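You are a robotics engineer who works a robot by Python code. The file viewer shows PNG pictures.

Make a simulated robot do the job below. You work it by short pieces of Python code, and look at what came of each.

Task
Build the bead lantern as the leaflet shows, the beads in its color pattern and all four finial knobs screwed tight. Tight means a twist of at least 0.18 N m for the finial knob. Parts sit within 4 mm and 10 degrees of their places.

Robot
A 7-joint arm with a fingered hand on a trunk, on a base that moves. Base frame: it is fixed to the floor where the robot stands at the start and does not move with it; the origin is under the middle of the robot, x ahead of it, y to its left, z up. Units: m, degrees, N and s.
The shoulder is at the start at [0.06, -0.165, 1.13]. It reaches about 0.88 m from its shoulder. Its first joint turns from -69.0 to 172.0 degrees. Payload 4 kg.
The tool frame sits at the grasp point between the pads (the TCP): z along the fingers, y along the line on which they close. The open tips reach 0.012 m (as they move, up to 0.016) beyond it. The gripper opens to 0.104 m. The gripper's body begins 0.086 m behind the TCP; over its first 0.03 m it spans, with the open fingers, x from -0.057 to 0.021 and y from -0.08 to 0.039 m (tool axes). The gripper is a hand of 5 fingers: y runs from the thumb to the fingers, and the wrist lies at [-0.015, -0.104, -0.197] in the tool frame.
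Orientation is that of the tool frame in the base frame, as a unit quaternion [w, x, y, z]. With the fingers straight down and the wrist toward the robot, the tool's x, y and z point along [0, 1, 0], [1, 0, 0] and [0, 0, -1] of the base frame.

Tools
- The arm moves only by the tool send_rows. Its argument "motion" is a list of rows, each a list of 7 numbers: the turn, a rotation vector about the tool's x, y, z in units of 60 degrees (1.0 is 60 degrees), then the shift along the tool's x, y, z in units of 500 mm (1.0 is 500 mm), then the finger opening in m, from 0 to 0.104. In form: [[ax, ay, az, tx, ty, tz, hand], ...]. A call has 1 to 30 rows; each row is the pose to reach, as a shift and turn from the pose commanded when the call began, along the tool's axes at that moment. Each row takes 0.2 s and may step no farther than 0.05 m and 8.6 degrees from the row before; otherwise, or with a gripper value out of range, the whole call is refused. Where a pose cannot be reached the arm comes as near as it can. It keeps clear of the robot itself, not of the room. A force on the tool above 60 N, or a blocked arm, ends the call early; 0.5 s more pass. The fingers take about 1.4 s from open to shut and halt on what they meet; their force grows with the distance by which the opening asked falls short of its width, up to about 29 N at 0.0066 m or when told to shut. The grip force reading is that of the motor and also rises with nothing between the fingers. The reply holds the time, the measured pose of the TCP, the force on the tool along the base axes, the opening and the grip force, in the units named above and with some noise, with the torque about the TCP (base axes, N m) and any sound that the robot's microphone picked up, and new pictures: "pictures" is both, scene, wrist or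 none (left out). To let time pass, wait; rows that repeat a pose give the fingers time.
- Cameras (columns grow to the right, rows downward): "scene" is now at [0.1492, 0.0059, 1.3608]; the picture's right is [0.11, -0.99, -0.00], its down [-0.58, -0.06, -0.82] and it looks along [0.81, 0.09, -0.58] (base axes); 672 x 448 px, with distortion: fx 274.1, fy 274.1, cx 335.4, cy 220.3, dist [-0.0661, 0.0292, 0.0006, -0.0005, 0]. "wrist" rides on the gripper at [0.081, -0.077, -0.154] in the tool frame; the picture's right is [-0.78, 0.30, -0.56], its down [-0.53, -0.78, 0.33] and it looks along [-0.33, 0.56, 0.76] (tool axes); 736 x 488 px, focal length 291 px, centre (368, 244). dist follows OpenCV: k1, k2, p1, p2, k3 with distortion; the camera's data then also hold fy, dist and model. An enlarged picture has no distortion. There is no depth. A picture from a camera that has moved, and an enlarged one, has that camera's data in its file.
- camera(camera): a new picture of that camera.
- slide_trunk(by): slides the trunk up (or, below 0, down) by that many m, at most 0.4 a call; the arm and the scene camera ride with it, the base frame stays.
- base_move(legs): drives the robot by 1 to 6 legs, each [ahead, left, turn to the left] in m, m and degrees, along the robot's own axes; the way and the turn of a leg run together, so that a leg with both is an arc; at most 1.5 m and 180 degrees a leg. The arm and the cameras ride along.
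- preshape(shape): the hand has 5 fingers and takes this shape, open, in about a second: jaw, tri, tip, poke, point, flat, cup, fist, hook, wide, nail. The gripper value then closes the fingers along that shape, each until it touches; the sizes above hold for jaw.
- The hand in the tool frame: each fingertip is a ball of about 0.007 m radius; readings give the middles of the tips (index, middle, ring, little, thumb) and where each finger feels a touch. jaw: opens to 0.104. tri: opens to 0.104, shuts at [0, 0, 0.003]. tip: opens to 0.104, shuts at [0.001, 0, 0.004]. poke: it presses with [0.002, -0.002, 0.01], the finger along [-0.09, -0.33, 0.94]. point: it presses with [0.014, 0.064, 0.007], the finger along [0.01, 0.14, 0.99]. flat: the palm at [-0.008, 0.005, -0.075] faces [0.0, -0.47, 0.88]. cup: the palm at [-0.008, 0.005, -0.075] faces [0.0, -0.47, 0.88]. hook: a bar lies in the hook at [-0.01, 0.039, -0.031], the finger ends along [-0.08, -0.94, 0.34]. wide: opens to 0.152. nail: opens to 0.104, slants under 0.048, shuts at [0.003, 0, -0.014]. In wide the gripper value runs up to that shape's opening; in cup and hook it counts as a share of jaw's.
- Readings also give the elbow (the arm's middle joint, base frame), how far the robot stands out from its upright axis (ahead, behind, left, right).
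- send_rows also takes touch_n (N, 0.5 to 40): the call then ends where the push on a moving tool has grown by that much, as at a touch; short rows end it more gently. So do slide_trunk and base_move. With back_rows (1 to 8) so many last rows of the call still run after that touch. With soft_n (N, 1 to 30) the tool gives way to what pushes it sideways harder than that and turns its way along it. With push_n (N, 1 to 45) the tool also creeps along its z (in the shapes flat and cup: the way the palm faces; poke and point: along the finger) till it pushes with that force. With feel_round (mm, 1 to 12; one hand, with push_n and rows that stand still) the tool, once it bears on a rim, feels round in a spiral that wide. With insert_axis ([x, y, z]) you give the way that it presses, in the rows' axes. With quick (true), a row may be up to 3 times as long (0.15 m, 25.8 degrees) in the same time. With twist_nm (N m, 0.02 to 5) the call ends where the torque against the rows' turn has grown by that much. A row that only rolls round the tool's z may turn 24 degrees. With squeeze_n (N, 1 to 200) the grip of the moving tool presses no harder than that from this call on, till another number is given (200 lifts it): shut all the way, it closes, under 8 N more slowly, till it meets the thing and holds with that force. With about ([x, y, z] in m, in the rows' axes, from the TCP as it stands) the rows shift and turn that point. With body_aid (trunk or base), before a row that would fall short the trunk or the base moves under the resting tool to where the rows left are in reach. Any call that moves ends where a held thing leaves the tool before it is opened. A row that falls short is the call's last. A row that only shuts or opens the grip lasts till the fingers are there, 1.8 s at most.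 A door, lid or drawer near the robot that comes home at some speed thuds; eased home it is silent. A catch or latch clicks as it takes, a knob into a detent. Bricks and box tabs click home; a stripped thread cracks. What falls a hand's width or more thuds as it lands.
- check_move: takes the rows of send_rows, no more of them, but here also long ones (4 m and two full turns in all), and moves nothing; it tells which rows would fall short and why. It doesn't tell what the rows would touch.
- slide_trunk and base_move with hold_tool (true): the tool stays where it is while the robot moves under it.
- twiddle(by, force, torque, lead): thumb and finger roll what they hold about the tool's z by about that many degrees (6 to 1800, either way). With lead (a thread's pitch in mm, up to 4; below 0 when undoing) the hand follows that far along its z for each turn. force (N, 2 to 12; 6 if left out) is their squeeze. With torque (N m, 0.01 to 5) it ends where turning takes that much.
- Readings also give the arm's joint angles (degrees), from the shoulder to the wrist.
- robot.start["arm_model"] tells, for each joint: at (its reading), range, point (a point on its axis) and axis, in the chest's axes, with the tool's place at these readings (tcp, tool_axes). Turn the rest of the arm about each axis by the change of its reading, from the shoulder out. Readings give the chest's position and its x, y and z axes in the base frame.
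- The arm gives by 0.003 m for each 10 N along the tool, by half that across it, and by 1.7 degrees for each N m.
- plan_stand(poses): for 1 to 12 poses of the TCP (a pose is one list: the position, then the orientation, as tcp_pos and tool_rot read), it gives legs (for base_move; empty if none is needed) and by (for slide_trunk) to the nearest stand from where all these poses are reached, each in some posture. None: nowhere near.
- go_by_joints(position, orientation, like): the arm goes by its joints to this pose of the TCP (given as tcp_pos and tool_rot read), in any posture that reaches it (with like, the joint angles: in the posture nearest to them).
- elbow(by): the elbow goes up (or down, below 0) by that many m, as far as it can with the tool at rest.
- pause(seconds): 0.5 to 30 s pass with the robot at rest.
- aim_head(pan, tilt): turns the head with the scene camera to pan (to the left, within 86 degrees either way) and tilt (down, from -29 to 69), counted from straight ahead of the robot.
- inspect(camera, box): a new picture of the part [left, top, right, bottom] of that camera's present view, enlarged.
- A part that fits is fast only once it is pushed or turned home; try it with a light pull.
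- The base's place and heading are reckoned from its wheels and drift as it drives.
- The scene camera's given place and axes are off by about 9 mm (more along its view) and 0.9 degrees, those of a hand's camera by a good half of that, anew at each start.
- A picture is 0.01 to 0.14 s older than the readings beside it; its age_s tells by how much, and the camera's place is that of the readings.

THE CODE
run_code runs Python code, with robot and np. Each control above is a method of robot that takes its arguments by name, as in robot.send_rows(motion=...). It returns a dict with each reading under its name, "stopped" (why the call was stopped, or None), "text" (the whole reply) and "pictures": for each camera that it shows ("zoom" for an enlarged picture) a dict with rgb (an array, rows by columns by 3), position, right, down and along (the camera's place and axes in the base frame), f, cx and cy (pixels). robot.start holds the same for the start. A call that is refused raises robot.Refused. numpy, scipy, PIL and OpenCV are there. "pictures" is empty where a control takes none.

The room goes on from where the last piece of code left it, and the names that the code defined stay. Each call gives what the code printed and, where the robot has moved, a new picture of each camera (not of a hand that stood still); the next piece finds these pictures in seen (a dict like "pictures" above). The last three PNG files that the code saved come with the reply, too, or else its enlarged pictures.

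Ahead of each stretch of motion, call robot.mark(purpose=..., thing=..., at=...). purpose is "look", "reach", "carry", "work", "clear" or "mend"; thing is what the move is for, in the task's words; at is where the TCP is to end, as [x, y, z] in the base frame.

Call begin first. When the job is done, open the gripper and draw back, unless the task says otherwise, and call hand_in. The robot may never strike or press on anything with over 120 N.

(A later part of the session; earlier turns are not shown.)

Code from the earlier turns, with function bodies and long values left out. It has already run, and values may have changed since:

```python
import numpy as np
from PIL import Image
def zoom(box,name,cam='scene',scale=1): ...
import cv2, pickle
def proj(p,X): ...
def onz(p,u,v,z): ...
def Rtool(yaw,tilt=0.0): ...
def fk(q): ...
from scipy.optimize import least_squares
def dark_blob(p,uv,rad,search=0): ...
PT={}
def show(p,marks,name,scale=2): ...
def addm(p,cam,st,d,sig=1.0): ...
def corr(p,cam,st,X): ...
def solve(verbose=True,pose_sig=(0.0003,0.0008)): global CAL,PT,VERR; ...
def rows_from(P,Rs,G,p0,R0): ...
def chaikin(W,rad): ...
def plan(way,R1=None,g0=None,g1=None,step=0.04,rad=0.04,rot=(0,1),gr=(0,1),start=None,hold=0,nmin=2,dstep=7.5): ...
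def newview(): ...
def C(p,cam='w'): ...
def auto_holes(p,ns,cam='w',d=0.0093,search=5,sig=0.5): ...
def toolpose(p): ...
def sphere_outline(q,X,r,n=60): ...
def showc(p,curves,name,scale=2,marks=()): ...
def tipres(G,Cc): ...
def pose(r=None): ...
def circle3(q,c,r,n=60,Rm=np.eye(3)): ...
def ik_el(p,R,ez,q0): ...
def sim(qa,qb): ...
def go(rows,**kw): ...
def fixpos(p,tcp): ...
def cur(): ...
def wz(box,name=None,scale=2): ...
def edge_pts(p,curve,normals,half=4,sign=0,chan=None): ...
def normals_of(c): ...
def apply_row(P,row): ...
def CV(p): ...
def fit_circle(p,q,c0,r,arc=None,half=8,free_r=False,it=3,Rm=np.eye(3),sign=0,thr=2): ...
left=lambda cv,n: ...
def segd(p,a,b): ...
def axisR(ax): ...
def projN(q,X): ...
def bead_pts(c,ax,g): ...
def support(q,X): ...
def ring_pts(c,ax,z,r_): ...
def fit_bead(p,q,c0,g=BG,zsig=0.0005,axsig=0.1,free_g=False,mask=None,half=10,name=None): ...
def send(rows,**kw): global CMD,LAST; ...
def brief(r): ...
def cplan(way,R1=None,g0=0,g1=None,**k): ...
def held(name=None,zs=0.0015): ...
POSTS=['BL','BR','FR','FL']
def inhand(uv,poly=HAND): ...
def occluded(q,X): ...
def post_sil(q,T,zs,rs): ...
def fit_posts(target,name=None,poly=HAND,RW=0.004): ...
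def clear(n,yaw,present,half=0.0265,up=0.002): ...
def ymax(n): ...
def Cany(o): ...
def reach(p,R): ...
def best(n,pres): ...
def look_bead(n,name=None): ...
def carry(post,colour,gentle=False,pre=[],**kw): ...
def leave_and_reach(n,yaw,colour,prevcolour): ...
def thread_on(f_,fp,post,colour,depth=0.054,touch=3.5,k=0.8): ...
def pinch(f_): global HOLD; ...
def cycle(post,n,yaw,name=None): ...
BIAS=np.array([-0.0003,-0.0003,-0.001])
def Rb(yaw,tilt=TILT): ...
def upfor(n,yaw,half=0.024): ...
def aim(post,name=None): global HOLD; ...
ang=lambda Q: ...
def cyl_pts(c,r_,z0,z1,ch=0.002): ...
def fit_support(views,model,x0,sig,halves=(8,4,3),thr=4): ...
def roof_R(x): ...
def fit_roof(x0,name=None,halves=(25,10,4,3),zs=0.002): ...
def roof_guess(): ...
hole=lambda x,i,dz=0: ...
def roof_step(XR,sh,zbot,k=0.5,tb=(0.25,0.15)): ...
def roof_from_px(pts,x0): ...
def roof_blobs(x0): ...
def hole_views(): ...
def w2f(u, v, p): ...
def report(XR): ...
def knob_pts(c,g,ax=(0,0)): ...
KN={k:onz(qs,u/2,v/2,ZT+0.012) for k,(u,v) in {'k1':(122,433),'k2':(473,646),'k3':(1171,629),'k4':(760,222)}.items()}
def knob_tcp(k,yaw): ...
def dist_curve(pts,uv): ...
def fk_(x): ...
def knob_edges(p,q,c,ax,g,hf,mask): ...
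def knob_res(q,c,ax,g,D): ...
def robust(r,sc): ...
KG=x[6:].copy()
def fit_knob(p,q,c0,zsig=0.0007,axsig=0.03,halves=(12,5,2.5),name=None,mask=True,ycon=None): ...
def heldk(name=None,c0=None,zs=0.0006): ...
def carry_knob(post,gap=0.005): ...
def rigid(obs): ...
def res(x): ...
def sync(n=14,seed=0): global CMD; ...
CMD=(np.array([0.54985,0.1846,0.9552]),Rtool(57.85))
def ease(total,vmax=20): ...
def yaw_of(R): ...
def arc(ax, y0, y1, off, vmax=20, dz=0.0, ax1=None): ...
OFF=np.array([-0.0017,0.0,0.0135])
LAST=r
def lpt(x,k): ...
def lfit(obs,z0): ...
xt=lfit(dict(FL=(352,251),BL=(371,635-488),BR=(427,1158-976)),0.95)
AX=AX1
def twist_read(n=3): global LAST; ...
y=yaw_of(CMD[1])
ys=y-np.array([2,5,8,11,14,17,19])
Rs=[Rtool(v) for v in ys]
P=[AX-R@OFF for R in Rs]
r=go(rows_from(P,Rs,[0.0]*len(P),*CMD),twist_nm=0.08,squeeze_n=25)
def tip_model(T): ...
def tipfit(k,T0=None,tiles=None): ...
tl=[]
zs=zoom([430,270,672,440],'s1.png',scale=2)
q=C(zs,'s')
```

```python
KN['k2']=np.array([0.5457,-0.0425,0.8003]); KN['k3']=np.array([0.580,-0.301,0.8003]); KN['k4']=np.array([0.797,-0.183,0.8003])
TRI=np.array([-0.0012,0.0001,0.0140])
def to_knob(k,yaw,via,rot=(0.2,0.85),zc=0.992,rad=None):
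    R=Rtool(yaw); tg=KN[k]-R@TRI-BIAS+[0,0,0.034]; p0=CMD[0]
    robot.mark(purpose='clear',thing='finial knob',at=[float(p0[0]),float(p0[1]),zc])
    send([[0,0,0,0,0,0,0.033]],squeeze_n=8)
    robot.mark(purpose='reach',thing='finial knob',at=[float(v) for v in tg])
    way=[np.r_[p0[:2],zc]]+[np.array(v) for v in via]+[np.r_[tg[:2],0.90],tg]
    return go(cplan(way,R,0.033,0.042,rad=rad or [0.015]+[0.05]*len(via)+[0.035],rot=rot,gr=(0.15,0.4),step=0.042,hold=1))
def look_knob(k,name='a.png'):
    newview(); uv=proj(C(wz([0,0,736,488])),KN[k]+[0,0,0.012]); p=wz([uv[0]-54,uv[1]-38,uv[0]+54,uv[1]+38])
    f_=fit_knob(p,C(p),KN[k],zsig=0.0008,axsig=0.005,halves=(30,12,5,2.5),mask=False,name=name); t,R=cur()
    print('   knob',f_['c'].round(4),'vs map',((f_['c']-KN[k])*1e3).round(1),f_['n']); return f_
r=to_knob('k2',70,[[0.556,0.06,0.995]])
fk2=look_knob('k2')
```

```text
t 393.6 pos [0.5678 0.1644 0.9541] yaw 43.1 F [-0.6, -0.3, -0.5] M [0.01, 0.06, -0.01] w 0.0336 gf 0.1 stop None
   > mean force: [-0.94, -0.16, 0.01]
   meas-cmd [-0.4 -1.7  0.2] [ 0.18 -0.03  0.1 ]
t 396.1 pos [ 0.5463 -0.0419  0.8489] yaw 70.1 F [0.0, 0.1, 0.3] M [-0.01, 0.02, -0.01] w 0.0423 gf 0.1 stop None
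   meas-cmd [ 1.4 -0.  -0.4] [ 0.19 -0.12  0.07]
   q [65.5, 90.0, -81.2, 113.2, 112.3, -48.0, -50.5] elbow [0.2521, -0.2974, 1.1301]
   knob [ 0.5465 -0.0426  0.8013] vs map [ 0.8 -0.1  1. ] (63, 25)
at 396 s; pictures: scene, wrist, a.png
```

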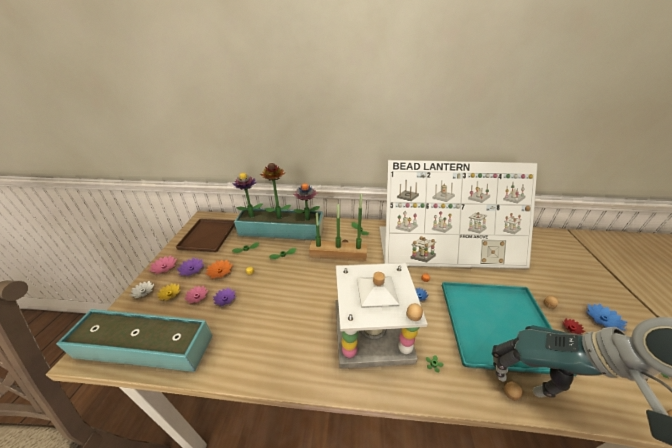

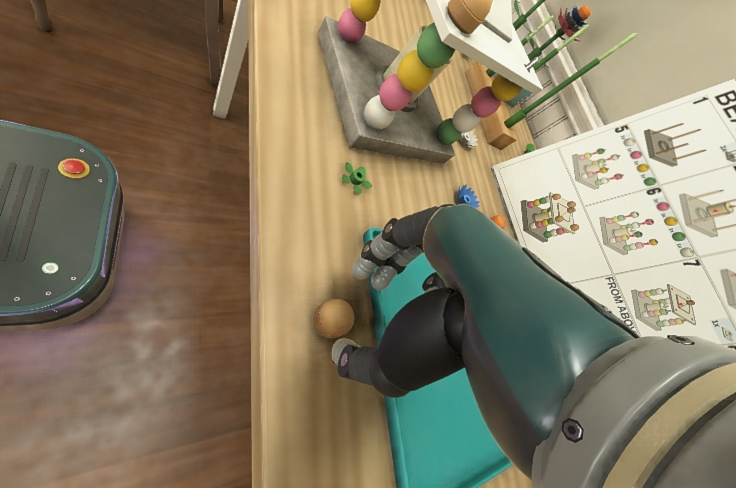

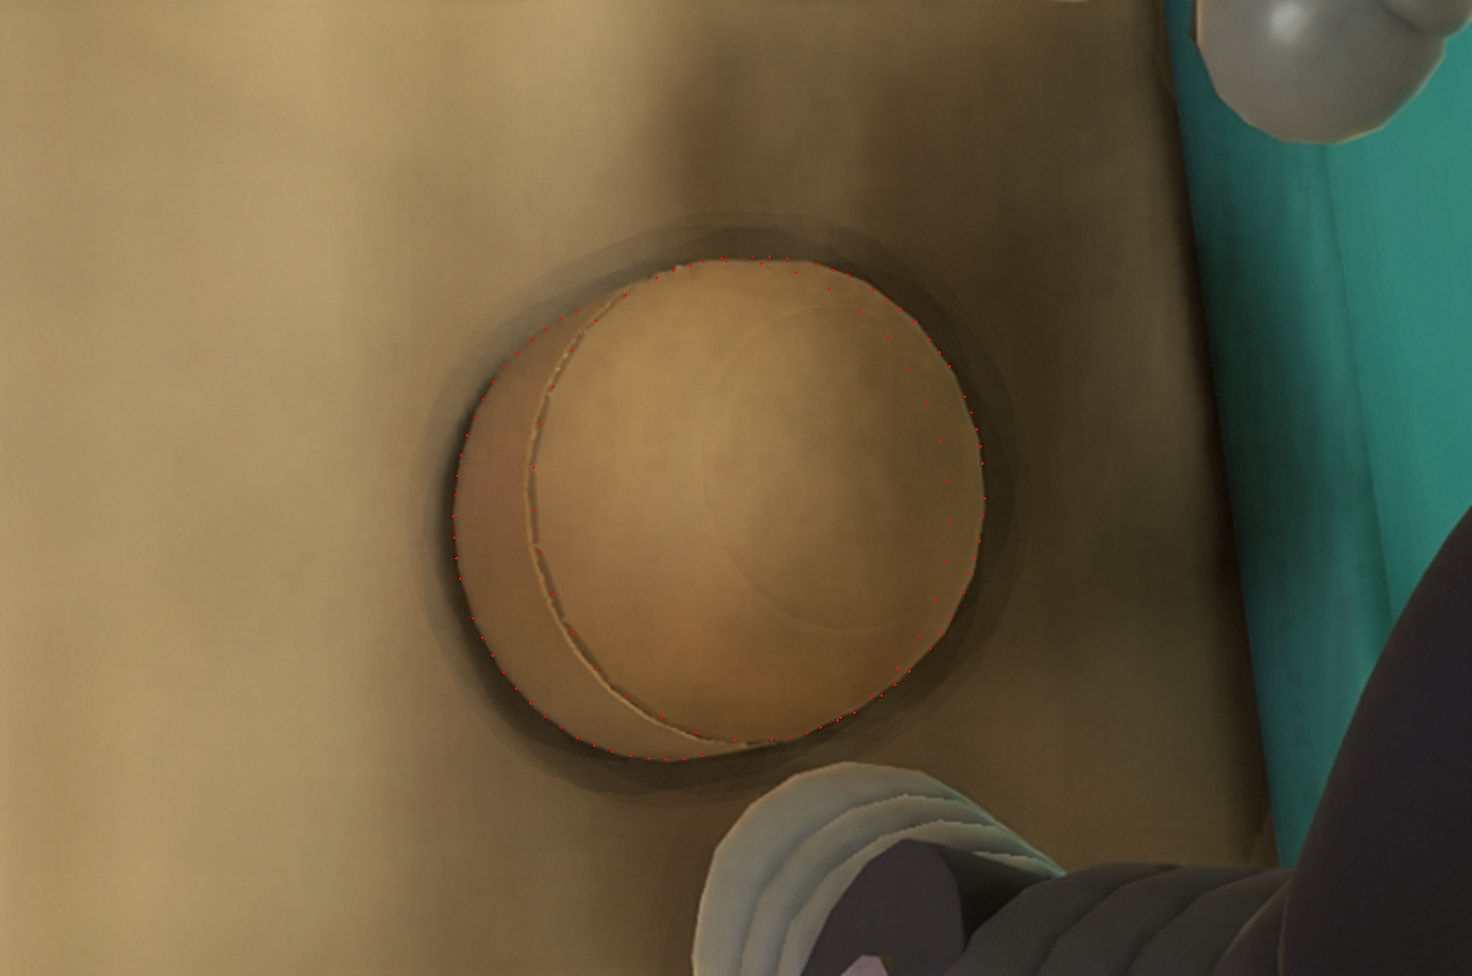

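```python
p=wz([425,0,525,66],'b.png')
def pinch_knob(k,c):
    p0,R0=CMD; t,_=cur(); lag=t-p0
    tg=np.r_[c[:2],c[2]-0.0003]-R0@TRI-np.r_[0.6*lag[:2]+0.4*BIAS[:2],-0.0005]
    robot.mark(purpose='reach',thing='finial knob',at=[float(v) for v in tg])
    P=[np.r_[(p0+(tg-p0)*min(1,2.2*u))[:2],p0[2]+(tg[2]-p0[2])*u] for u in (0.2,0.5,0.78,0.94,1.0)]
    rows=rows_from(P+[tg],[R0]*6,[0.04]*5+[0.0],p0,R0)
    r=go(rows,squeeze_n=8); print(r['fingertips']); return r
r=pinch_knob('k2',fk2['c'])
f_=heldk('hk.png',zs=0.001)
```

```text
t 398.6 pos [ 0.5442 -0.043   0.814 ] yaw 70.0 F [0.2, 0.2, -0.2] M [-0.01, -0.03, 0.0] w 0.0236 gf 5.8 stop None
   > touch: [[0.0066, 0.0128, 0.0044], [-0.0076, 0.0126, 0.0036], -, -, [0.0004, -0.0133, 0.0032]]
   meas-cmd [-0.4 -0.9 -1.4] [ 0.16 -0.07 -0.03]
   q [62.2, 88.3, -83.4, 111.5, 111.9, -43.3, -53.3] elbow [0.2592, -0.2952, 1.1264]
[[0.0087, 0.0168, 0.004], [-0.0091, 0.0189, 0.0042], [-0.0245, -0.0064, -0.056], [-0.0357, -0.0083, -0.0626], [0.0005, -0.0189, 0.0036]]
   knob [ 0.5461 -0.043   0.8014] in hand [-1.8  0.6 12.7] tilt [-1.3  1. ] (35, 16)
at 399 s; pictures: scene, wrist, b.png, hk.png
```

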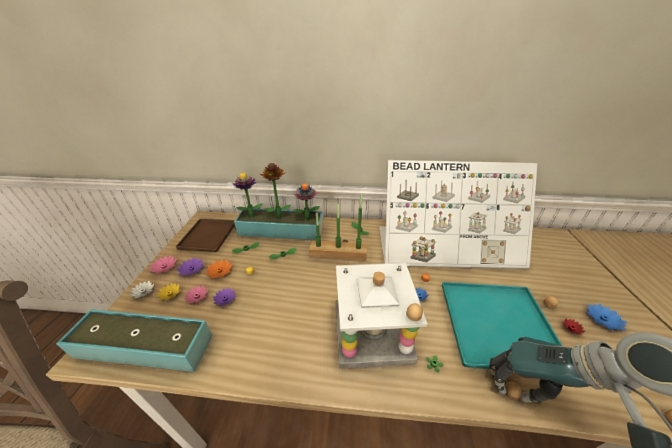

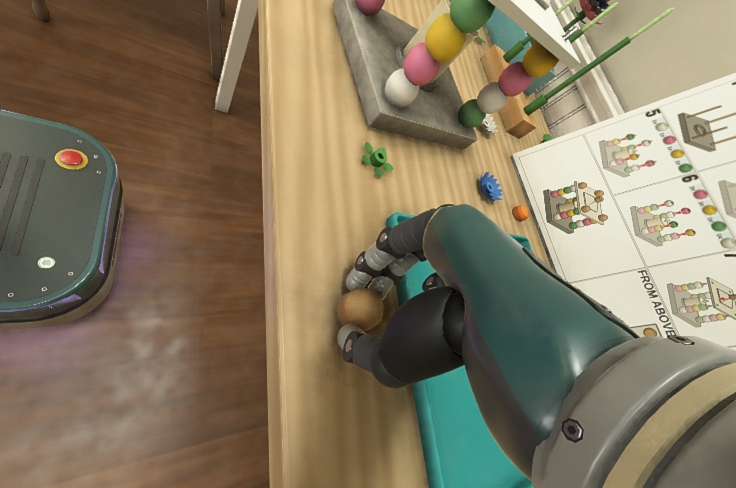

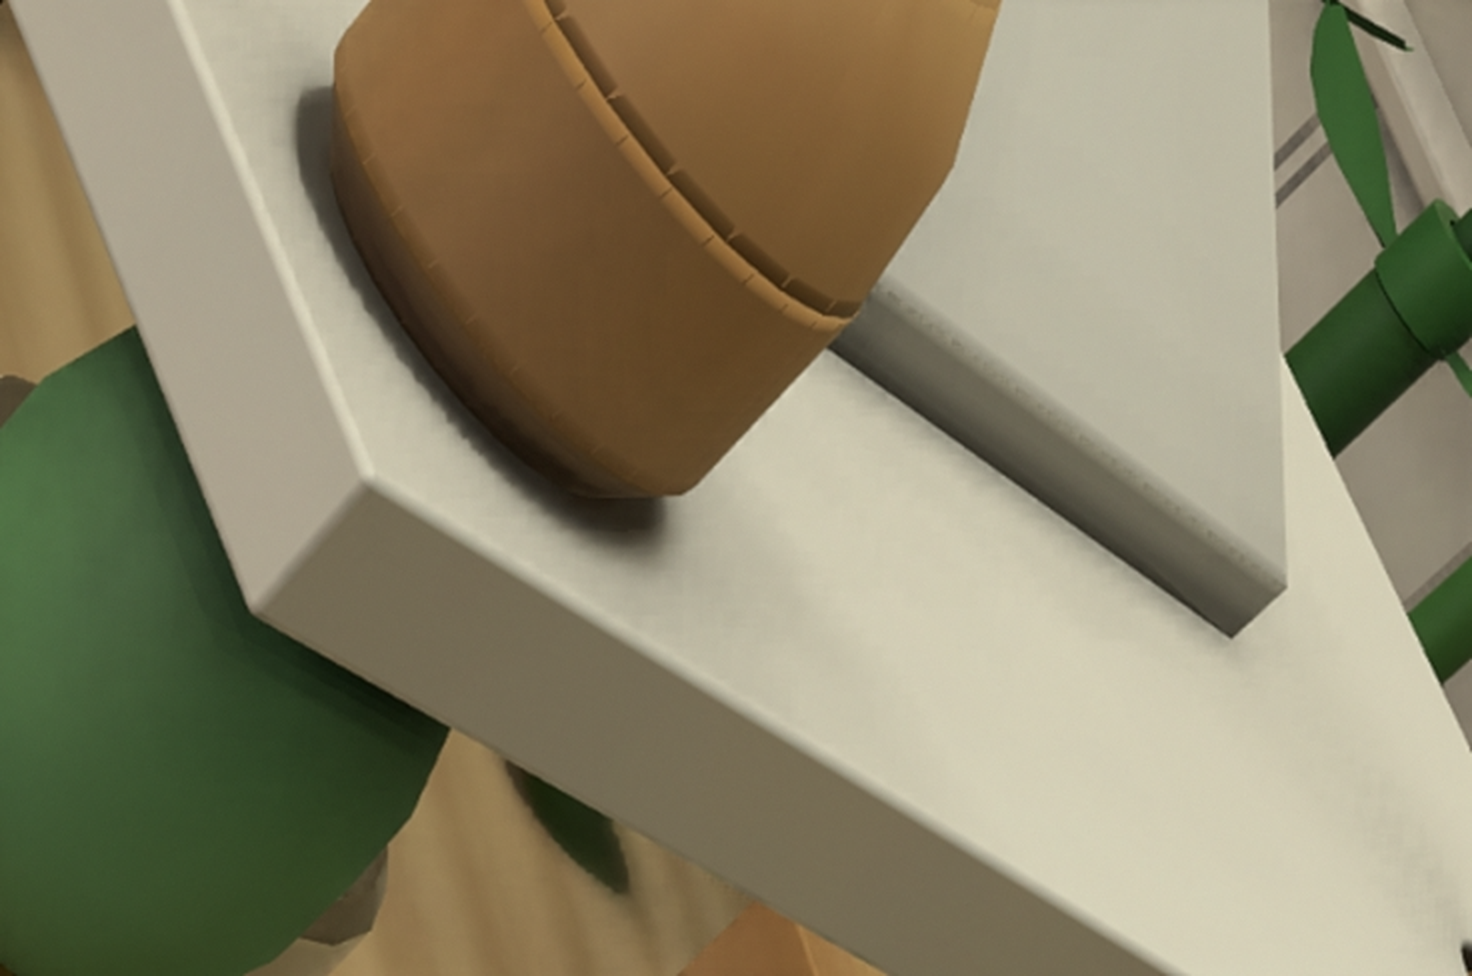

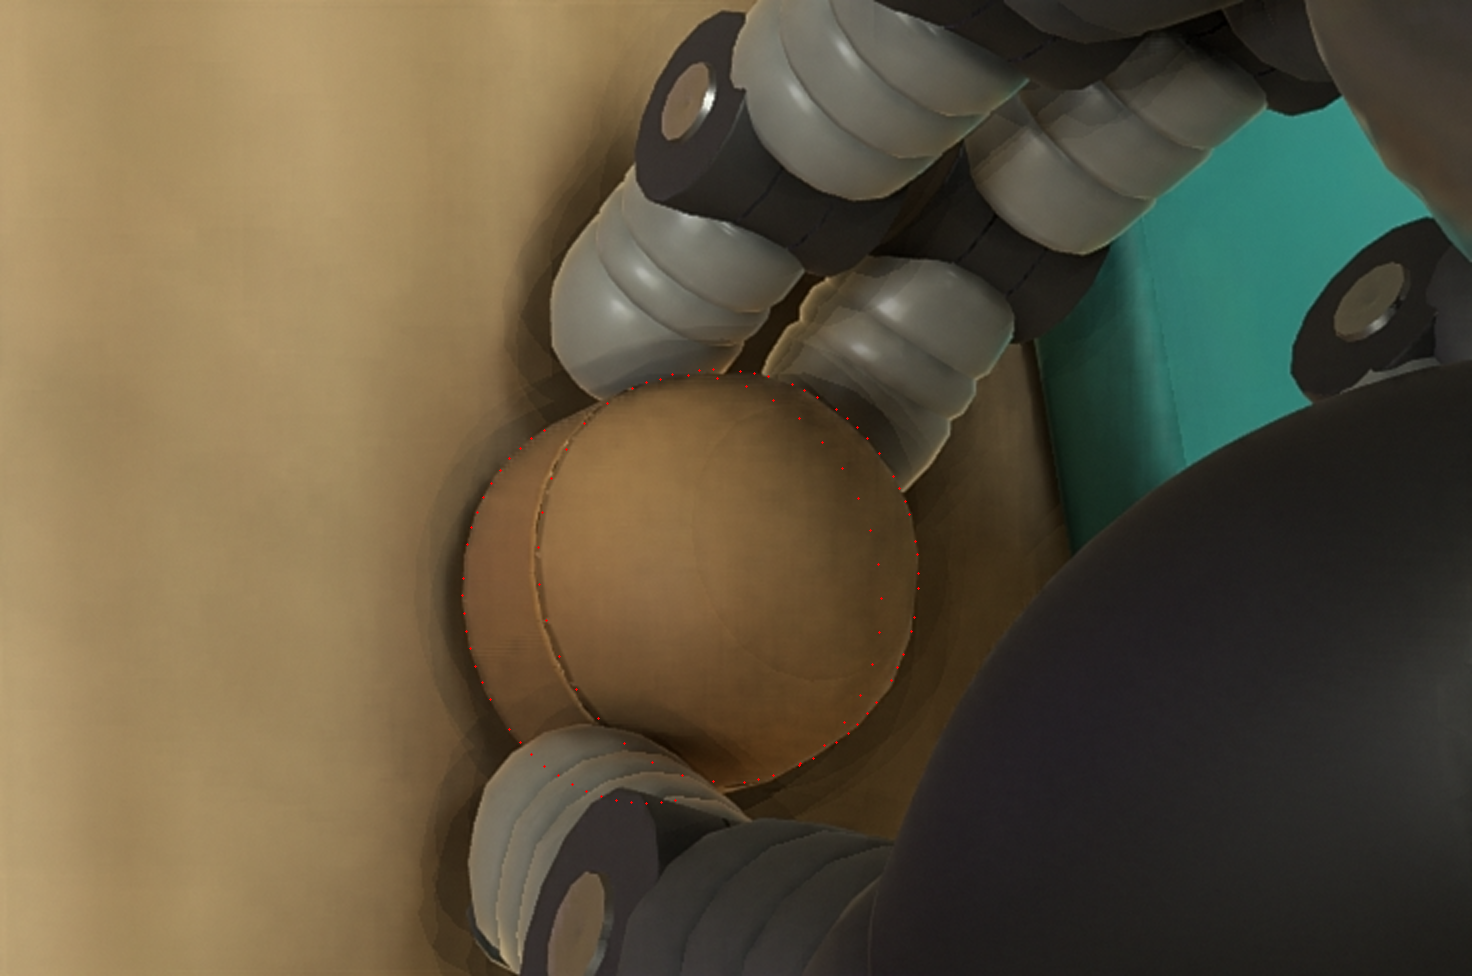

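```python
KHOLD=np.array([-0.0016,0.0004,0.0128])
def carry_k(post,yaw,via,zc=1.02,gap=0.006,rot=(0.3,0.85),rad=None,dry=False):
    T=PT['t'+post]; Rp=Rtool(yaw); tg=T+[0,0,gap]-Rp@KHOLD-BIAS; p0,R0=CMD
    way=[np.r_[p0[:2],0.89]]+[np.array(v) for v in via]+[np.r_[tg[:2],zc],tg]
    rows=cplan(way,Rp,0,rad=rad or [0.03]+[0.05]*len(via)+[0.02],rot=rot,step=0.04,hold=1)
    if dry:
        ys=[yaw-50,yaw-100,-15,50,100,135]; ex=rows_from([tg-[0,0,0.014]]*6,[Rtool(y) for y in ys],[0]*6,p0,R0)
        print(len(rows),robot.check_move(motion=rows[:-1][-24:]+ex)['text'][:300]); return rows
    robot.mark(purpose='carry',thing='finial knob',at=[float(v) for v in tg])
    return go(rows)
via=[[0.572,0.07,1.02]]
rows=carry_k('BL',115,via,dry=True)
for w in rows:
    a=apply_row(CMD,w); print(a[0].round(3),round(yaw_of(a[1])),end=' ; ')
```

```text
16 every row is in reach
fingertips at the last pose, as now bent (base frame): [[0.623, 0.316, 0.952], [0.634, 0.33, 0.952], [0.663, 0.323, 1.012], [0.672, 0.33, 1.019], [0.654, 0.297, 0.953]]
[ 0.545 -0.042  0.831] 70 ; [ 0.545 -0.042  0.863] 70 ; [ 0.547 -0.031  0.901] 70 ; [ 0.553 -0.006  0.931] 70 ; [0.56  0.019 0.961] 71 ; [0.566 0.045 0.99 ] 77 ; [0.574 0.077 1.012] 83 ; [0.585 0.115 1.02 ] 89 ; [0.596 0.153 1.02 ] 96 ; [0.607 0.191 1.02 ] 102 ; [0.618 0.229 1.02 ] 108 ; [0.629 0.267 1.02 ] 114 ; [0.639 0.305 1.016] 115 ; [0.641 0.31  0.986] 115 ; [0.641 0.31  0.97 ] 115 ; [0.641 0.31  0.97 ] 115 ;
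at 399 s; pictures: scene, wrist
```

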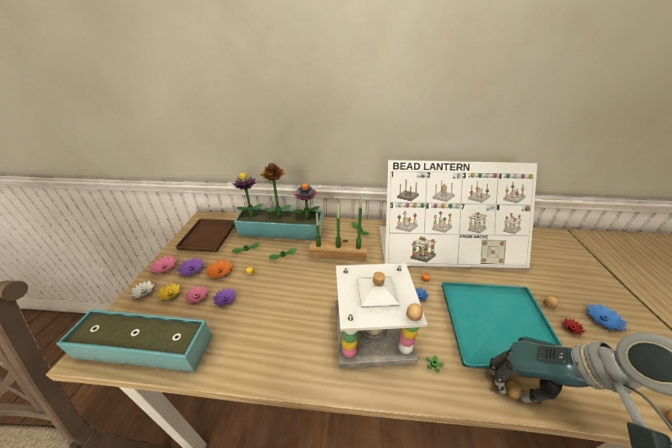

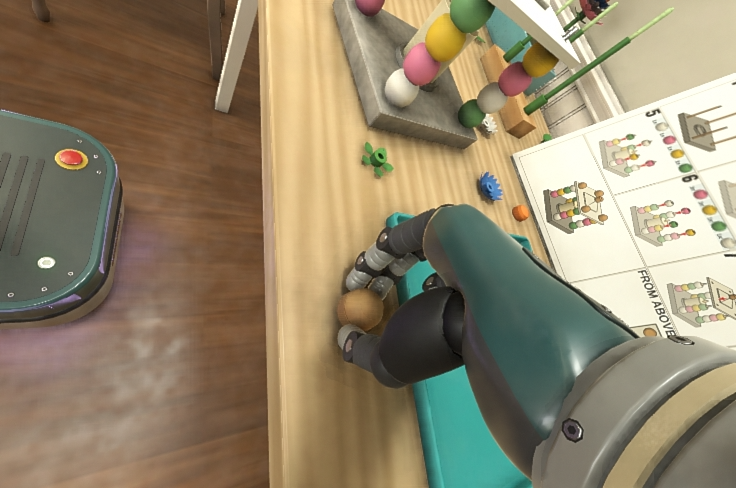

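```python
r=carry_k('BL',115,via)
def aim_k(post,others,name='a.png'):
    f_=heldk('hk.png',zs=0.0006); tl=[]; O={}
    for k in others:
        T=tipfit(k,tiles=tl)
        if T is not None: O[k]=T
    if tl: Image.fromarray(np.concatenate(tl,0)).save(name)
    return f_,O
f_,O=aim_k('BL',['FL','BR'])
```

```text
t 402.1 pos [0.6396 0.311  0.9691] yaw 115.1 F [-0.3, -0.3, -0.5] M [-0.01, 0.01, 0.01] w 0.0221 gf 7.8 stop None
   > touch: [[0.0058, 0.0119, 0.0045], [-0.007, 0.0129, 0.0029], -, -, [0.0, -0.0145, 0.0038]]
   meas-cmd [-1.5  0.6 -0.5] [0.1  0.07 0.06]
   q [81.9, 24.0, -73.7, 74.0, 110.1, -79.7, -57.5] elbow [0.5112, -0.033, 1.1183]
   knob [0.6416 0.3126 0.9562] in hand [-2.5  0.6 12.9] tilt [-3.4 -1.1] (39, 17)
   tip FL [0.5307 0.2749 0.9498] vs map mm [-1.7  0.8] n 36
   tip BR out of view [245. 522.]
at 402 s; pictures: scene, wrist, hk.png, a.png
```

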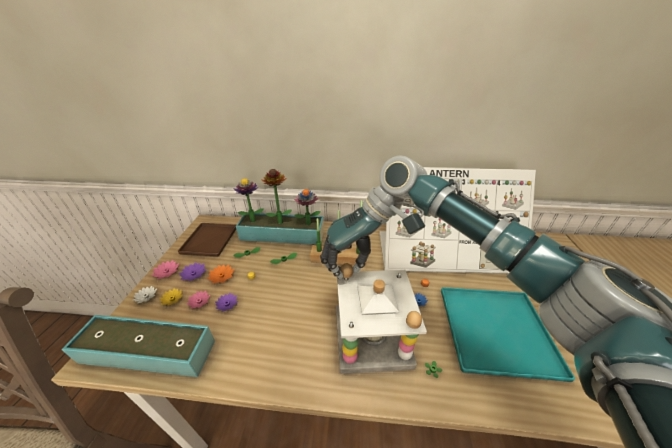

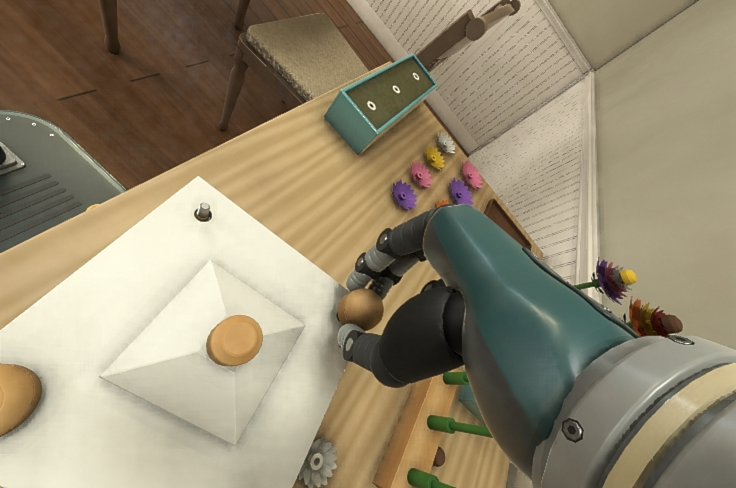

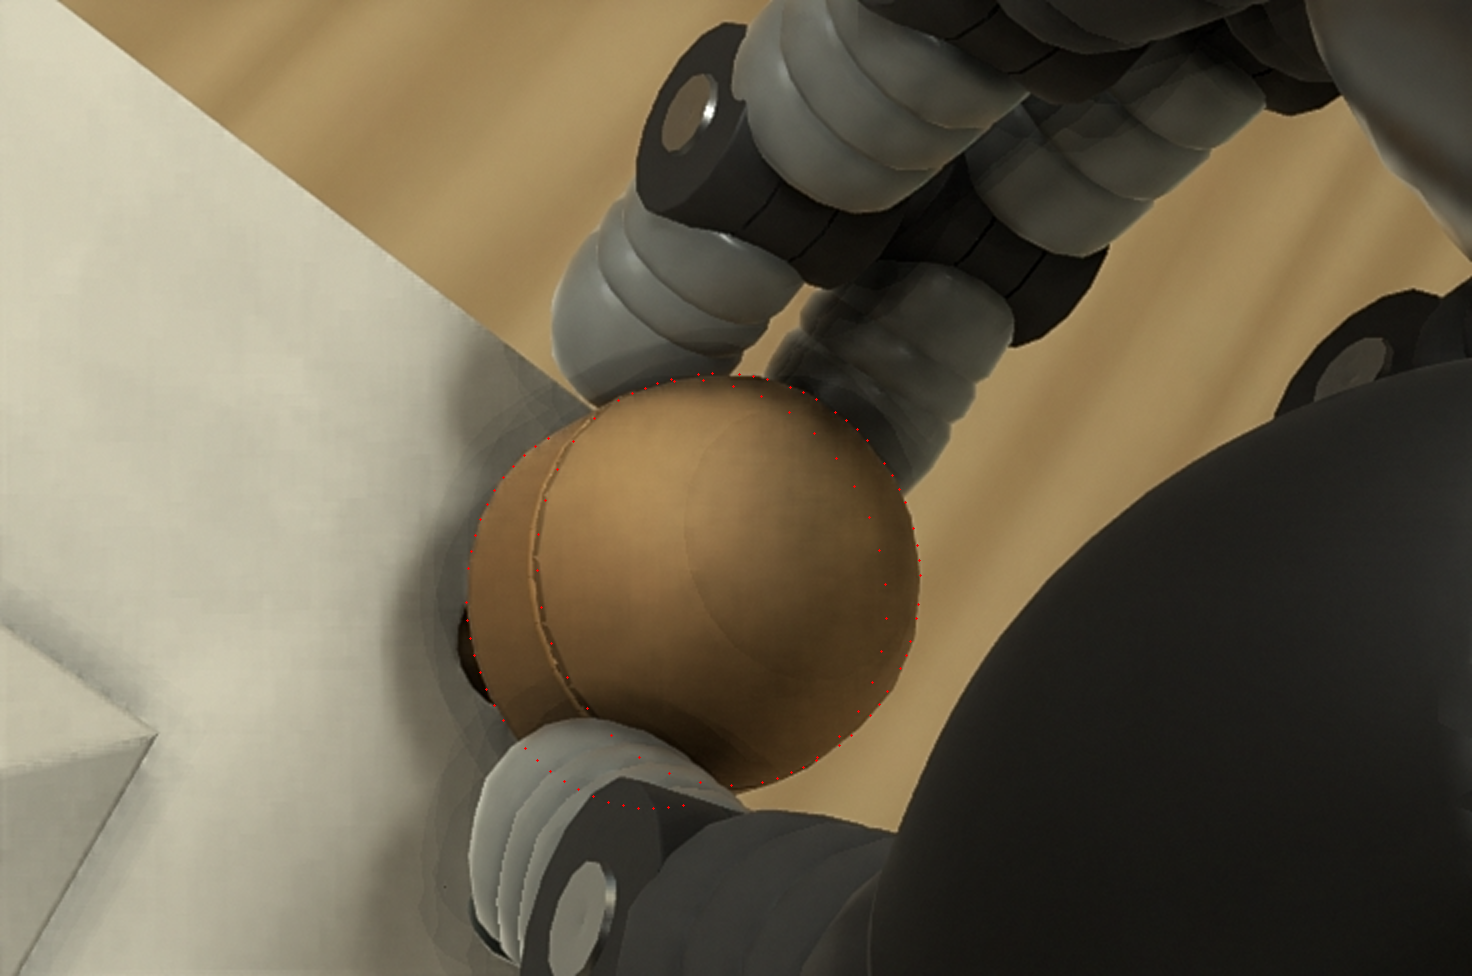

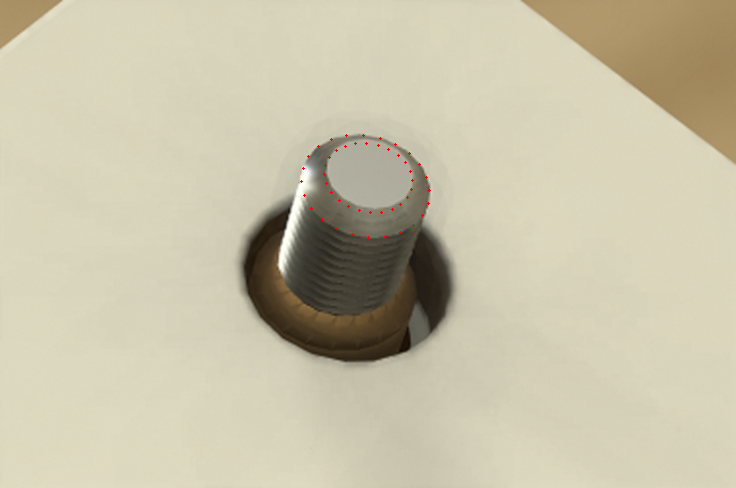

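```python
zs=zoom([328,258,370,286],'s1.png',scale=2)
pw=wz([80,160,350,460],'w1.png')
pk=wz([0,355,92,440]); fFR=fit_knob(pk,C(pk),np.r_[PT['tFR'][:2],0.9395],zsig=0.0005,axsig=0.002,halves=(30,12,5,2.5),mask=False,name='b.png'); print(fFR,PT['tFR'],PT['tBL'])
```

```text
{'c': array([0.56762892, 0.16489963, 0.93973434]), 'ax': array([ 0.0004989 , -0.00027475]), 'n': (23, 8)} [0.56930363 0.16432587 0.9498    ] [0.64208674 0.31110396 0.9498    ]
at 402 s; pictures: s1.png, w1.png, b.png
```

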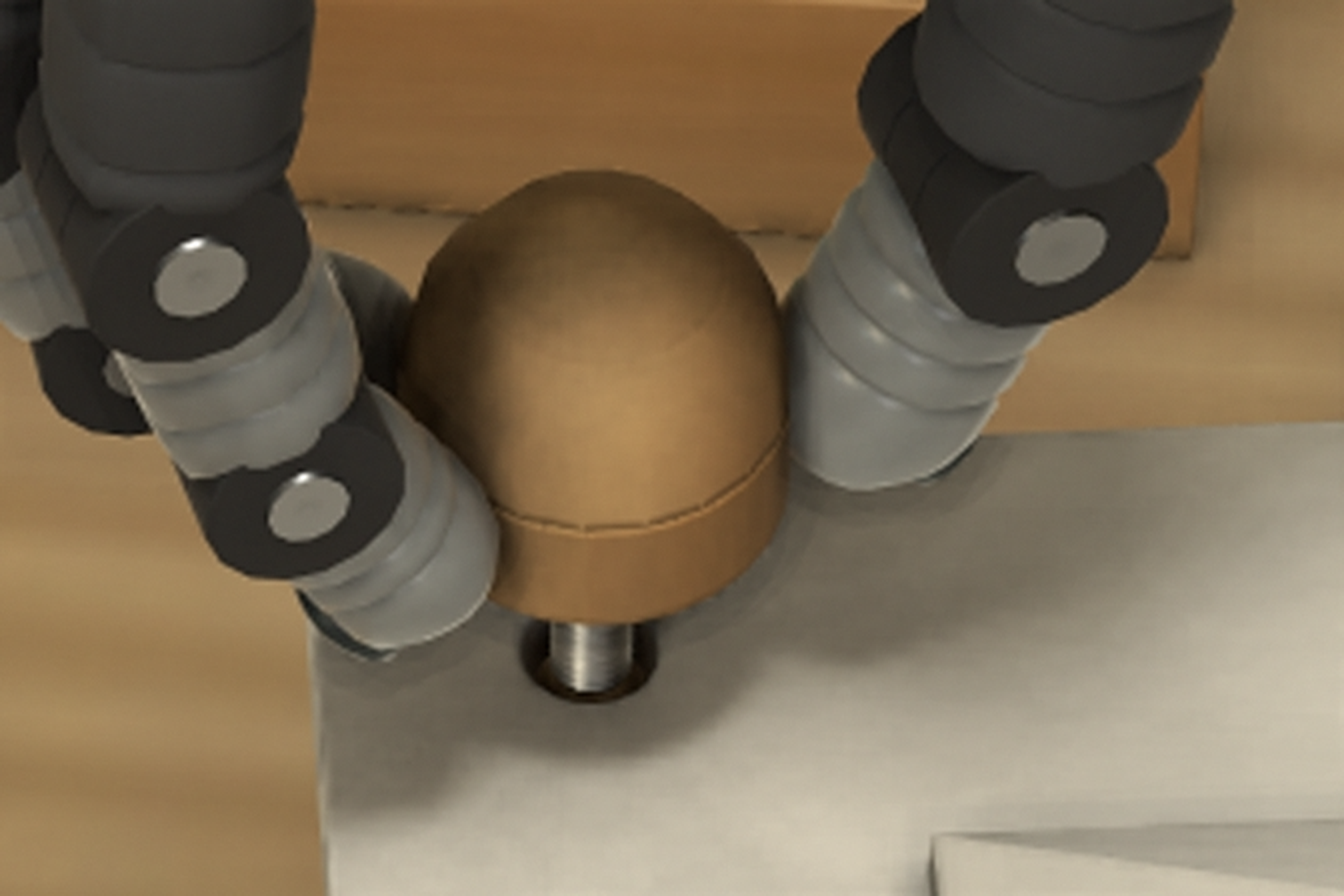

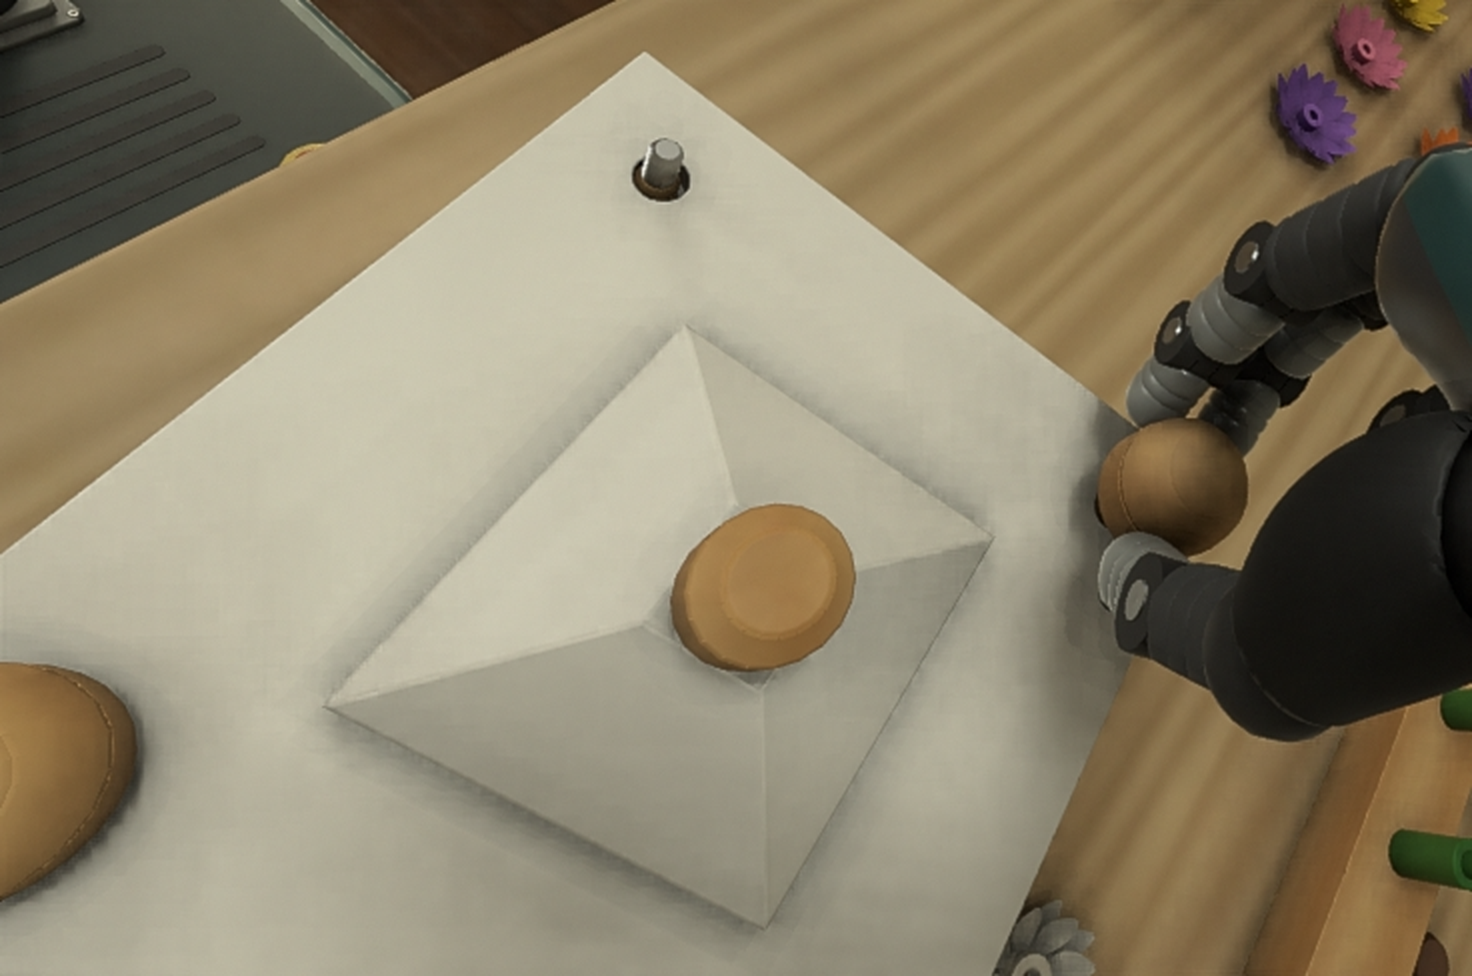

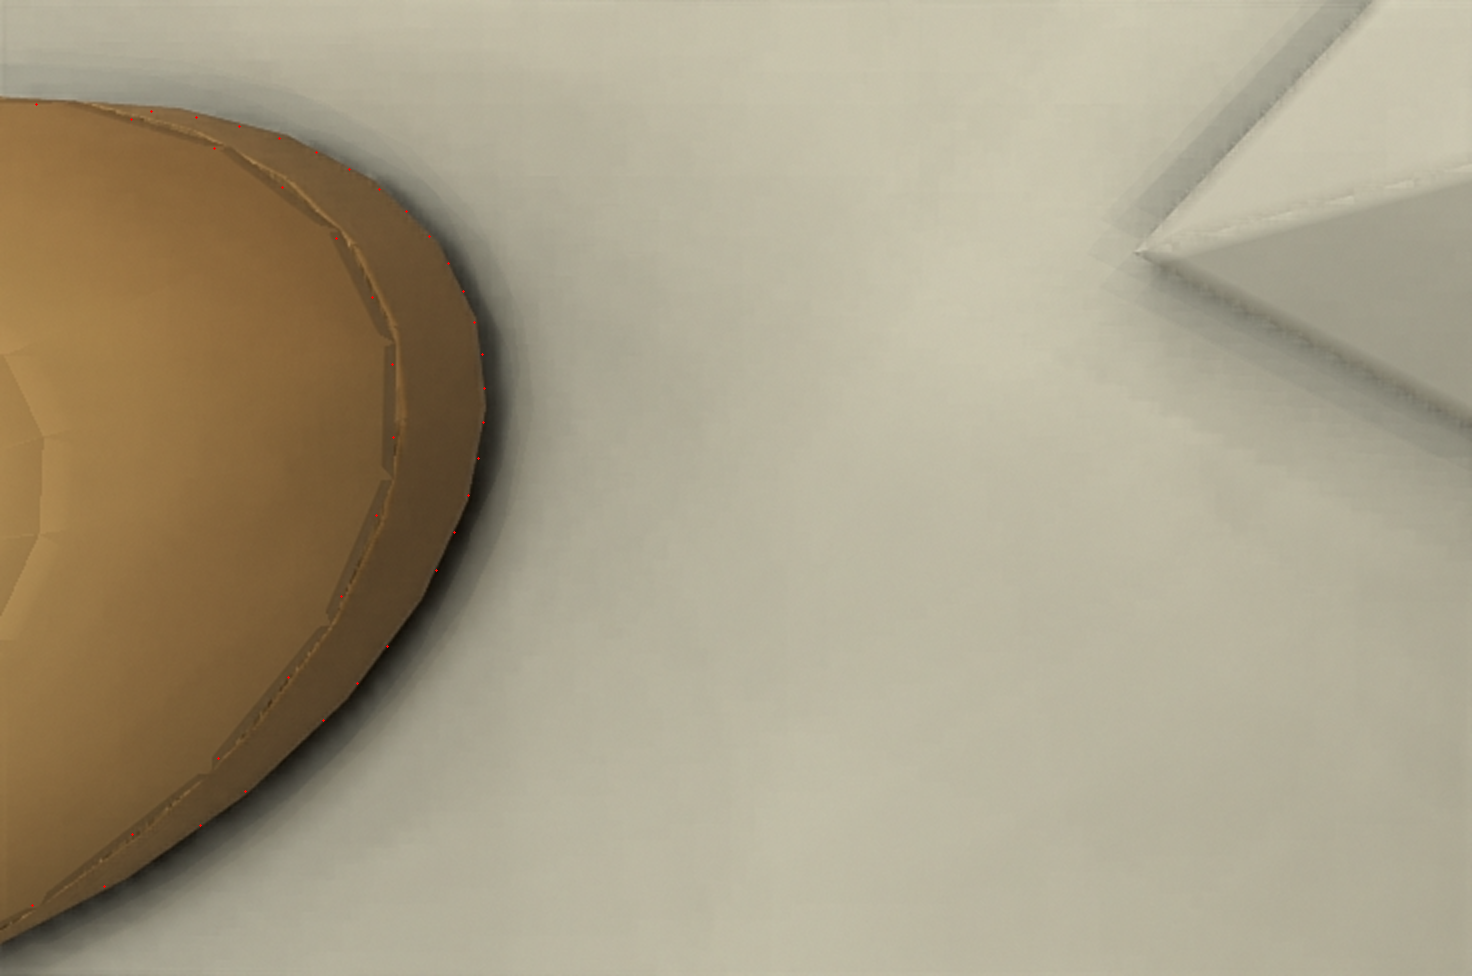

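```python
def lower_k(sh,gap,touch=3):
    p0,R0=CMD; sh=np.r_[sh,0]
    dz=[gap*0.45,gap-0.001]+[gap+v for v in (0.0008,0.0025,0.0042,0.0057,0.007,0.008,0.009)]
    P=[p0+sh*(0.8 if i==0 else 1)-[0,0,d] for i,d in enumerate(dz)]
    robot.mark(purpose='carry',thing='finial knob',at=[float(v) for v in p0+sh-[0,0,gap+0.006]])
    r=go(rows_from(P,[R0]*len(P),[0]*len(P),p0,R0),touch_n=touch); print(r['fingertips'])
    return heldk('hk.png',zs=0.001)
f_=lower_k([-0.0009,-0.0007],0.0064)
zs=zoom([328,258,370,286],'s1.png',scale=1)
```

```text
t 404.8 pos [0.6402 0.3089 0.9568] yaw 115.0 F [-0.4, 0.1, 0.7] M [0.02, 0.04, -0.04] w 0.0185 gf 6.8 stop stopped in row 9: the force on the tool changed by as much as was asked; the commanded pose now lies on the row's line, as far along as the tool got
   > touch: [[0.0078, 0.0124, 0.0038], [-0.0057, 0.0142, 0.0064], -, -, [-0.0012, -0.0125, 0.0028]]
   meas-cmd [-0.  -0.8  0. ] [ 0.18  0.03 -0.04]
   q [80.5, 24.3, -73.8, 74.3, 109.3, -78.9, -58.1] elbow [0.504, -0.0331, 1.1059]
[[0.0094, 0.0136, 0.0033], [-0.0085, 0.0169, 0.0028], [-0.0245, -0.0037, -0.0655], [-0.0366, -0.0046, -0.0705], [0.0002, -0.016, 0.0015]]
   knob [0.642  0.3116 0.9448] in hand [-2.8  1.7 12. ] tilt [-0.1 -0.5] (37, 14)
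at 405 s; pictures: scene, wrist, hk.png, s1.png
```

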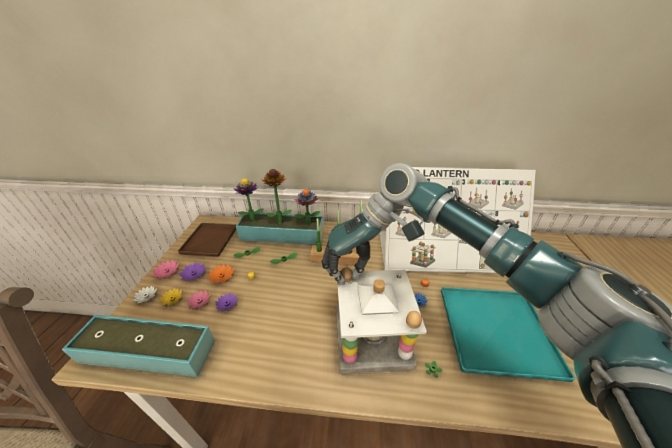

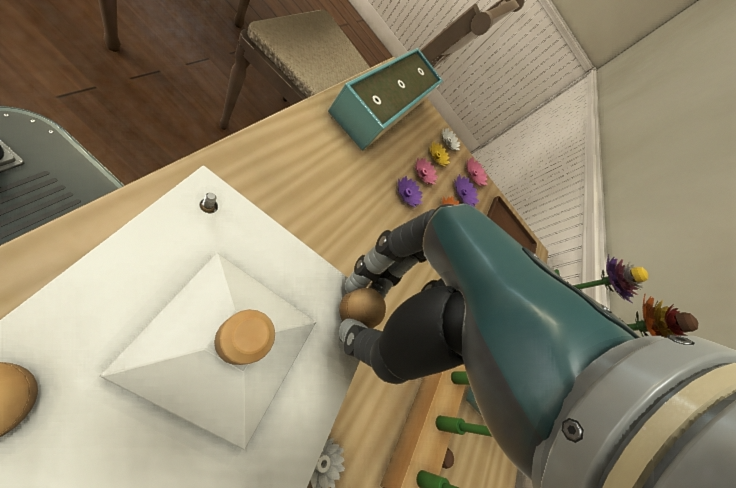

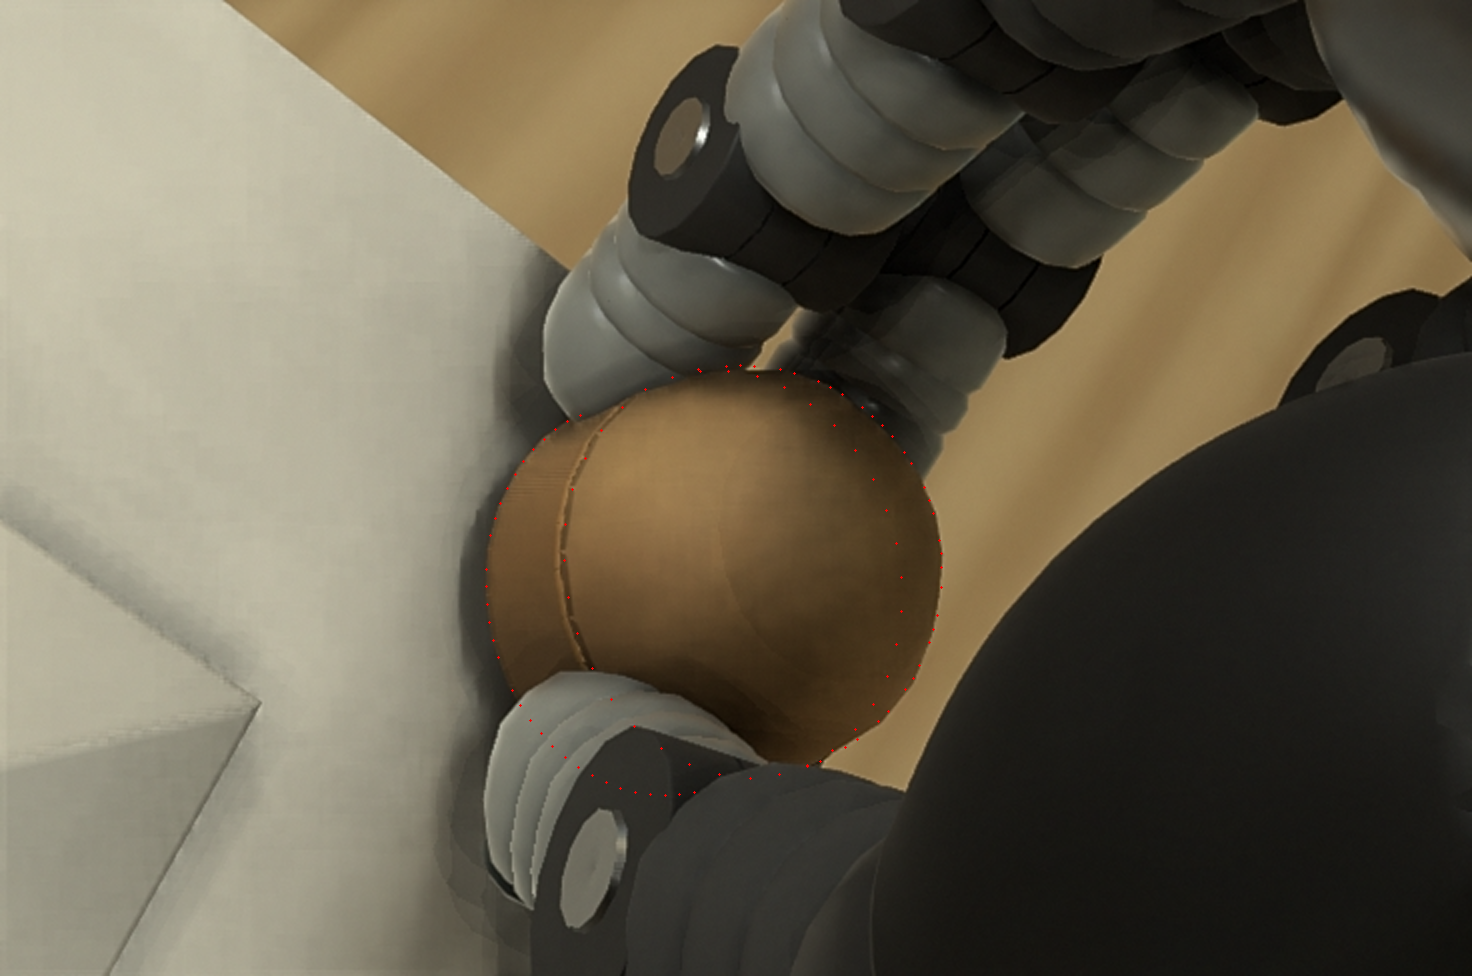

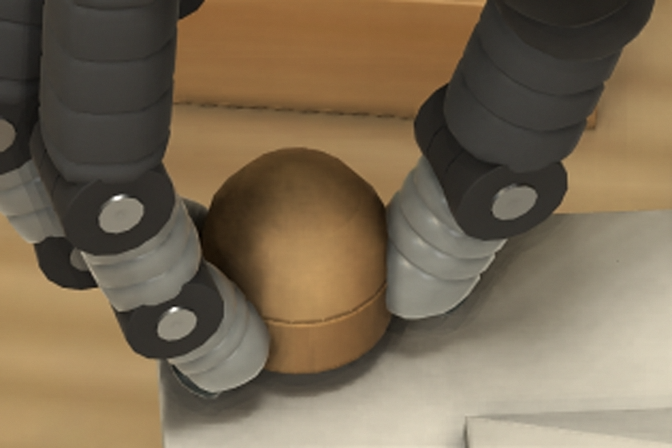

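```python
AX=np.array([0.6421,0.3120,CMD[0][2]-0.0135]); off0=CMD[1].T@(AX-CMD[0]); print(off0)
P,Rs=arc(AX,115,-15,off0,vmax=18,dz=-0.0006)
robot.mark(purpose='work',thing='finial knob',at=[float(v) for v in P[-1]])
r=go(rows_from(P,Rs,[0.0]*len(P),*CMD),twist_nm=0.15); print(r['fingertips'])
f_=heldk('hk.png',c0=np.array([0.642,0.3116,0.9444]),zs=0.001)
```

```text
[-0.00270353  0.00131543  0.0135    ]
t 407.0 pos [0.6416 0.3139 0.9544] yaw -15.1 F [1.4, 0.1, 0.2] M [0.0, -0.06, 0.04] w 0.0183 gf 5.3 stop None
   > touch: [[0.0065, 0.0111, 0.0041], [-0.0077, 0.0139, 0.0041], -, -, [-0.0007, -0.0132, 0.0017]]
   meas-cmd [ 0.  -1.  -1.9] [ 0.25 -0.14 -0.07]
   q [86.4, 17.4, -85.1, 98.6, 50.5, -102.5, 100.2] elbow [0.5164, 0.0062, 1.1296]
[[0.0094, 0.0136, 0.0041], [-0.0085, 0.0169, 0.0028], [-0.0245, -0.0037, -0.0655], [-0.0369, -0.0058, -0.0712], [0.0002, -0.016, 0.0015]]
   knob [0.6419 0.3106 0.9427] in hand [-3.2  1.2 11.6] tilt [-0.4  0.6] (34, 13)
at 407 s; pictures: scene, wrist, hk.png
```

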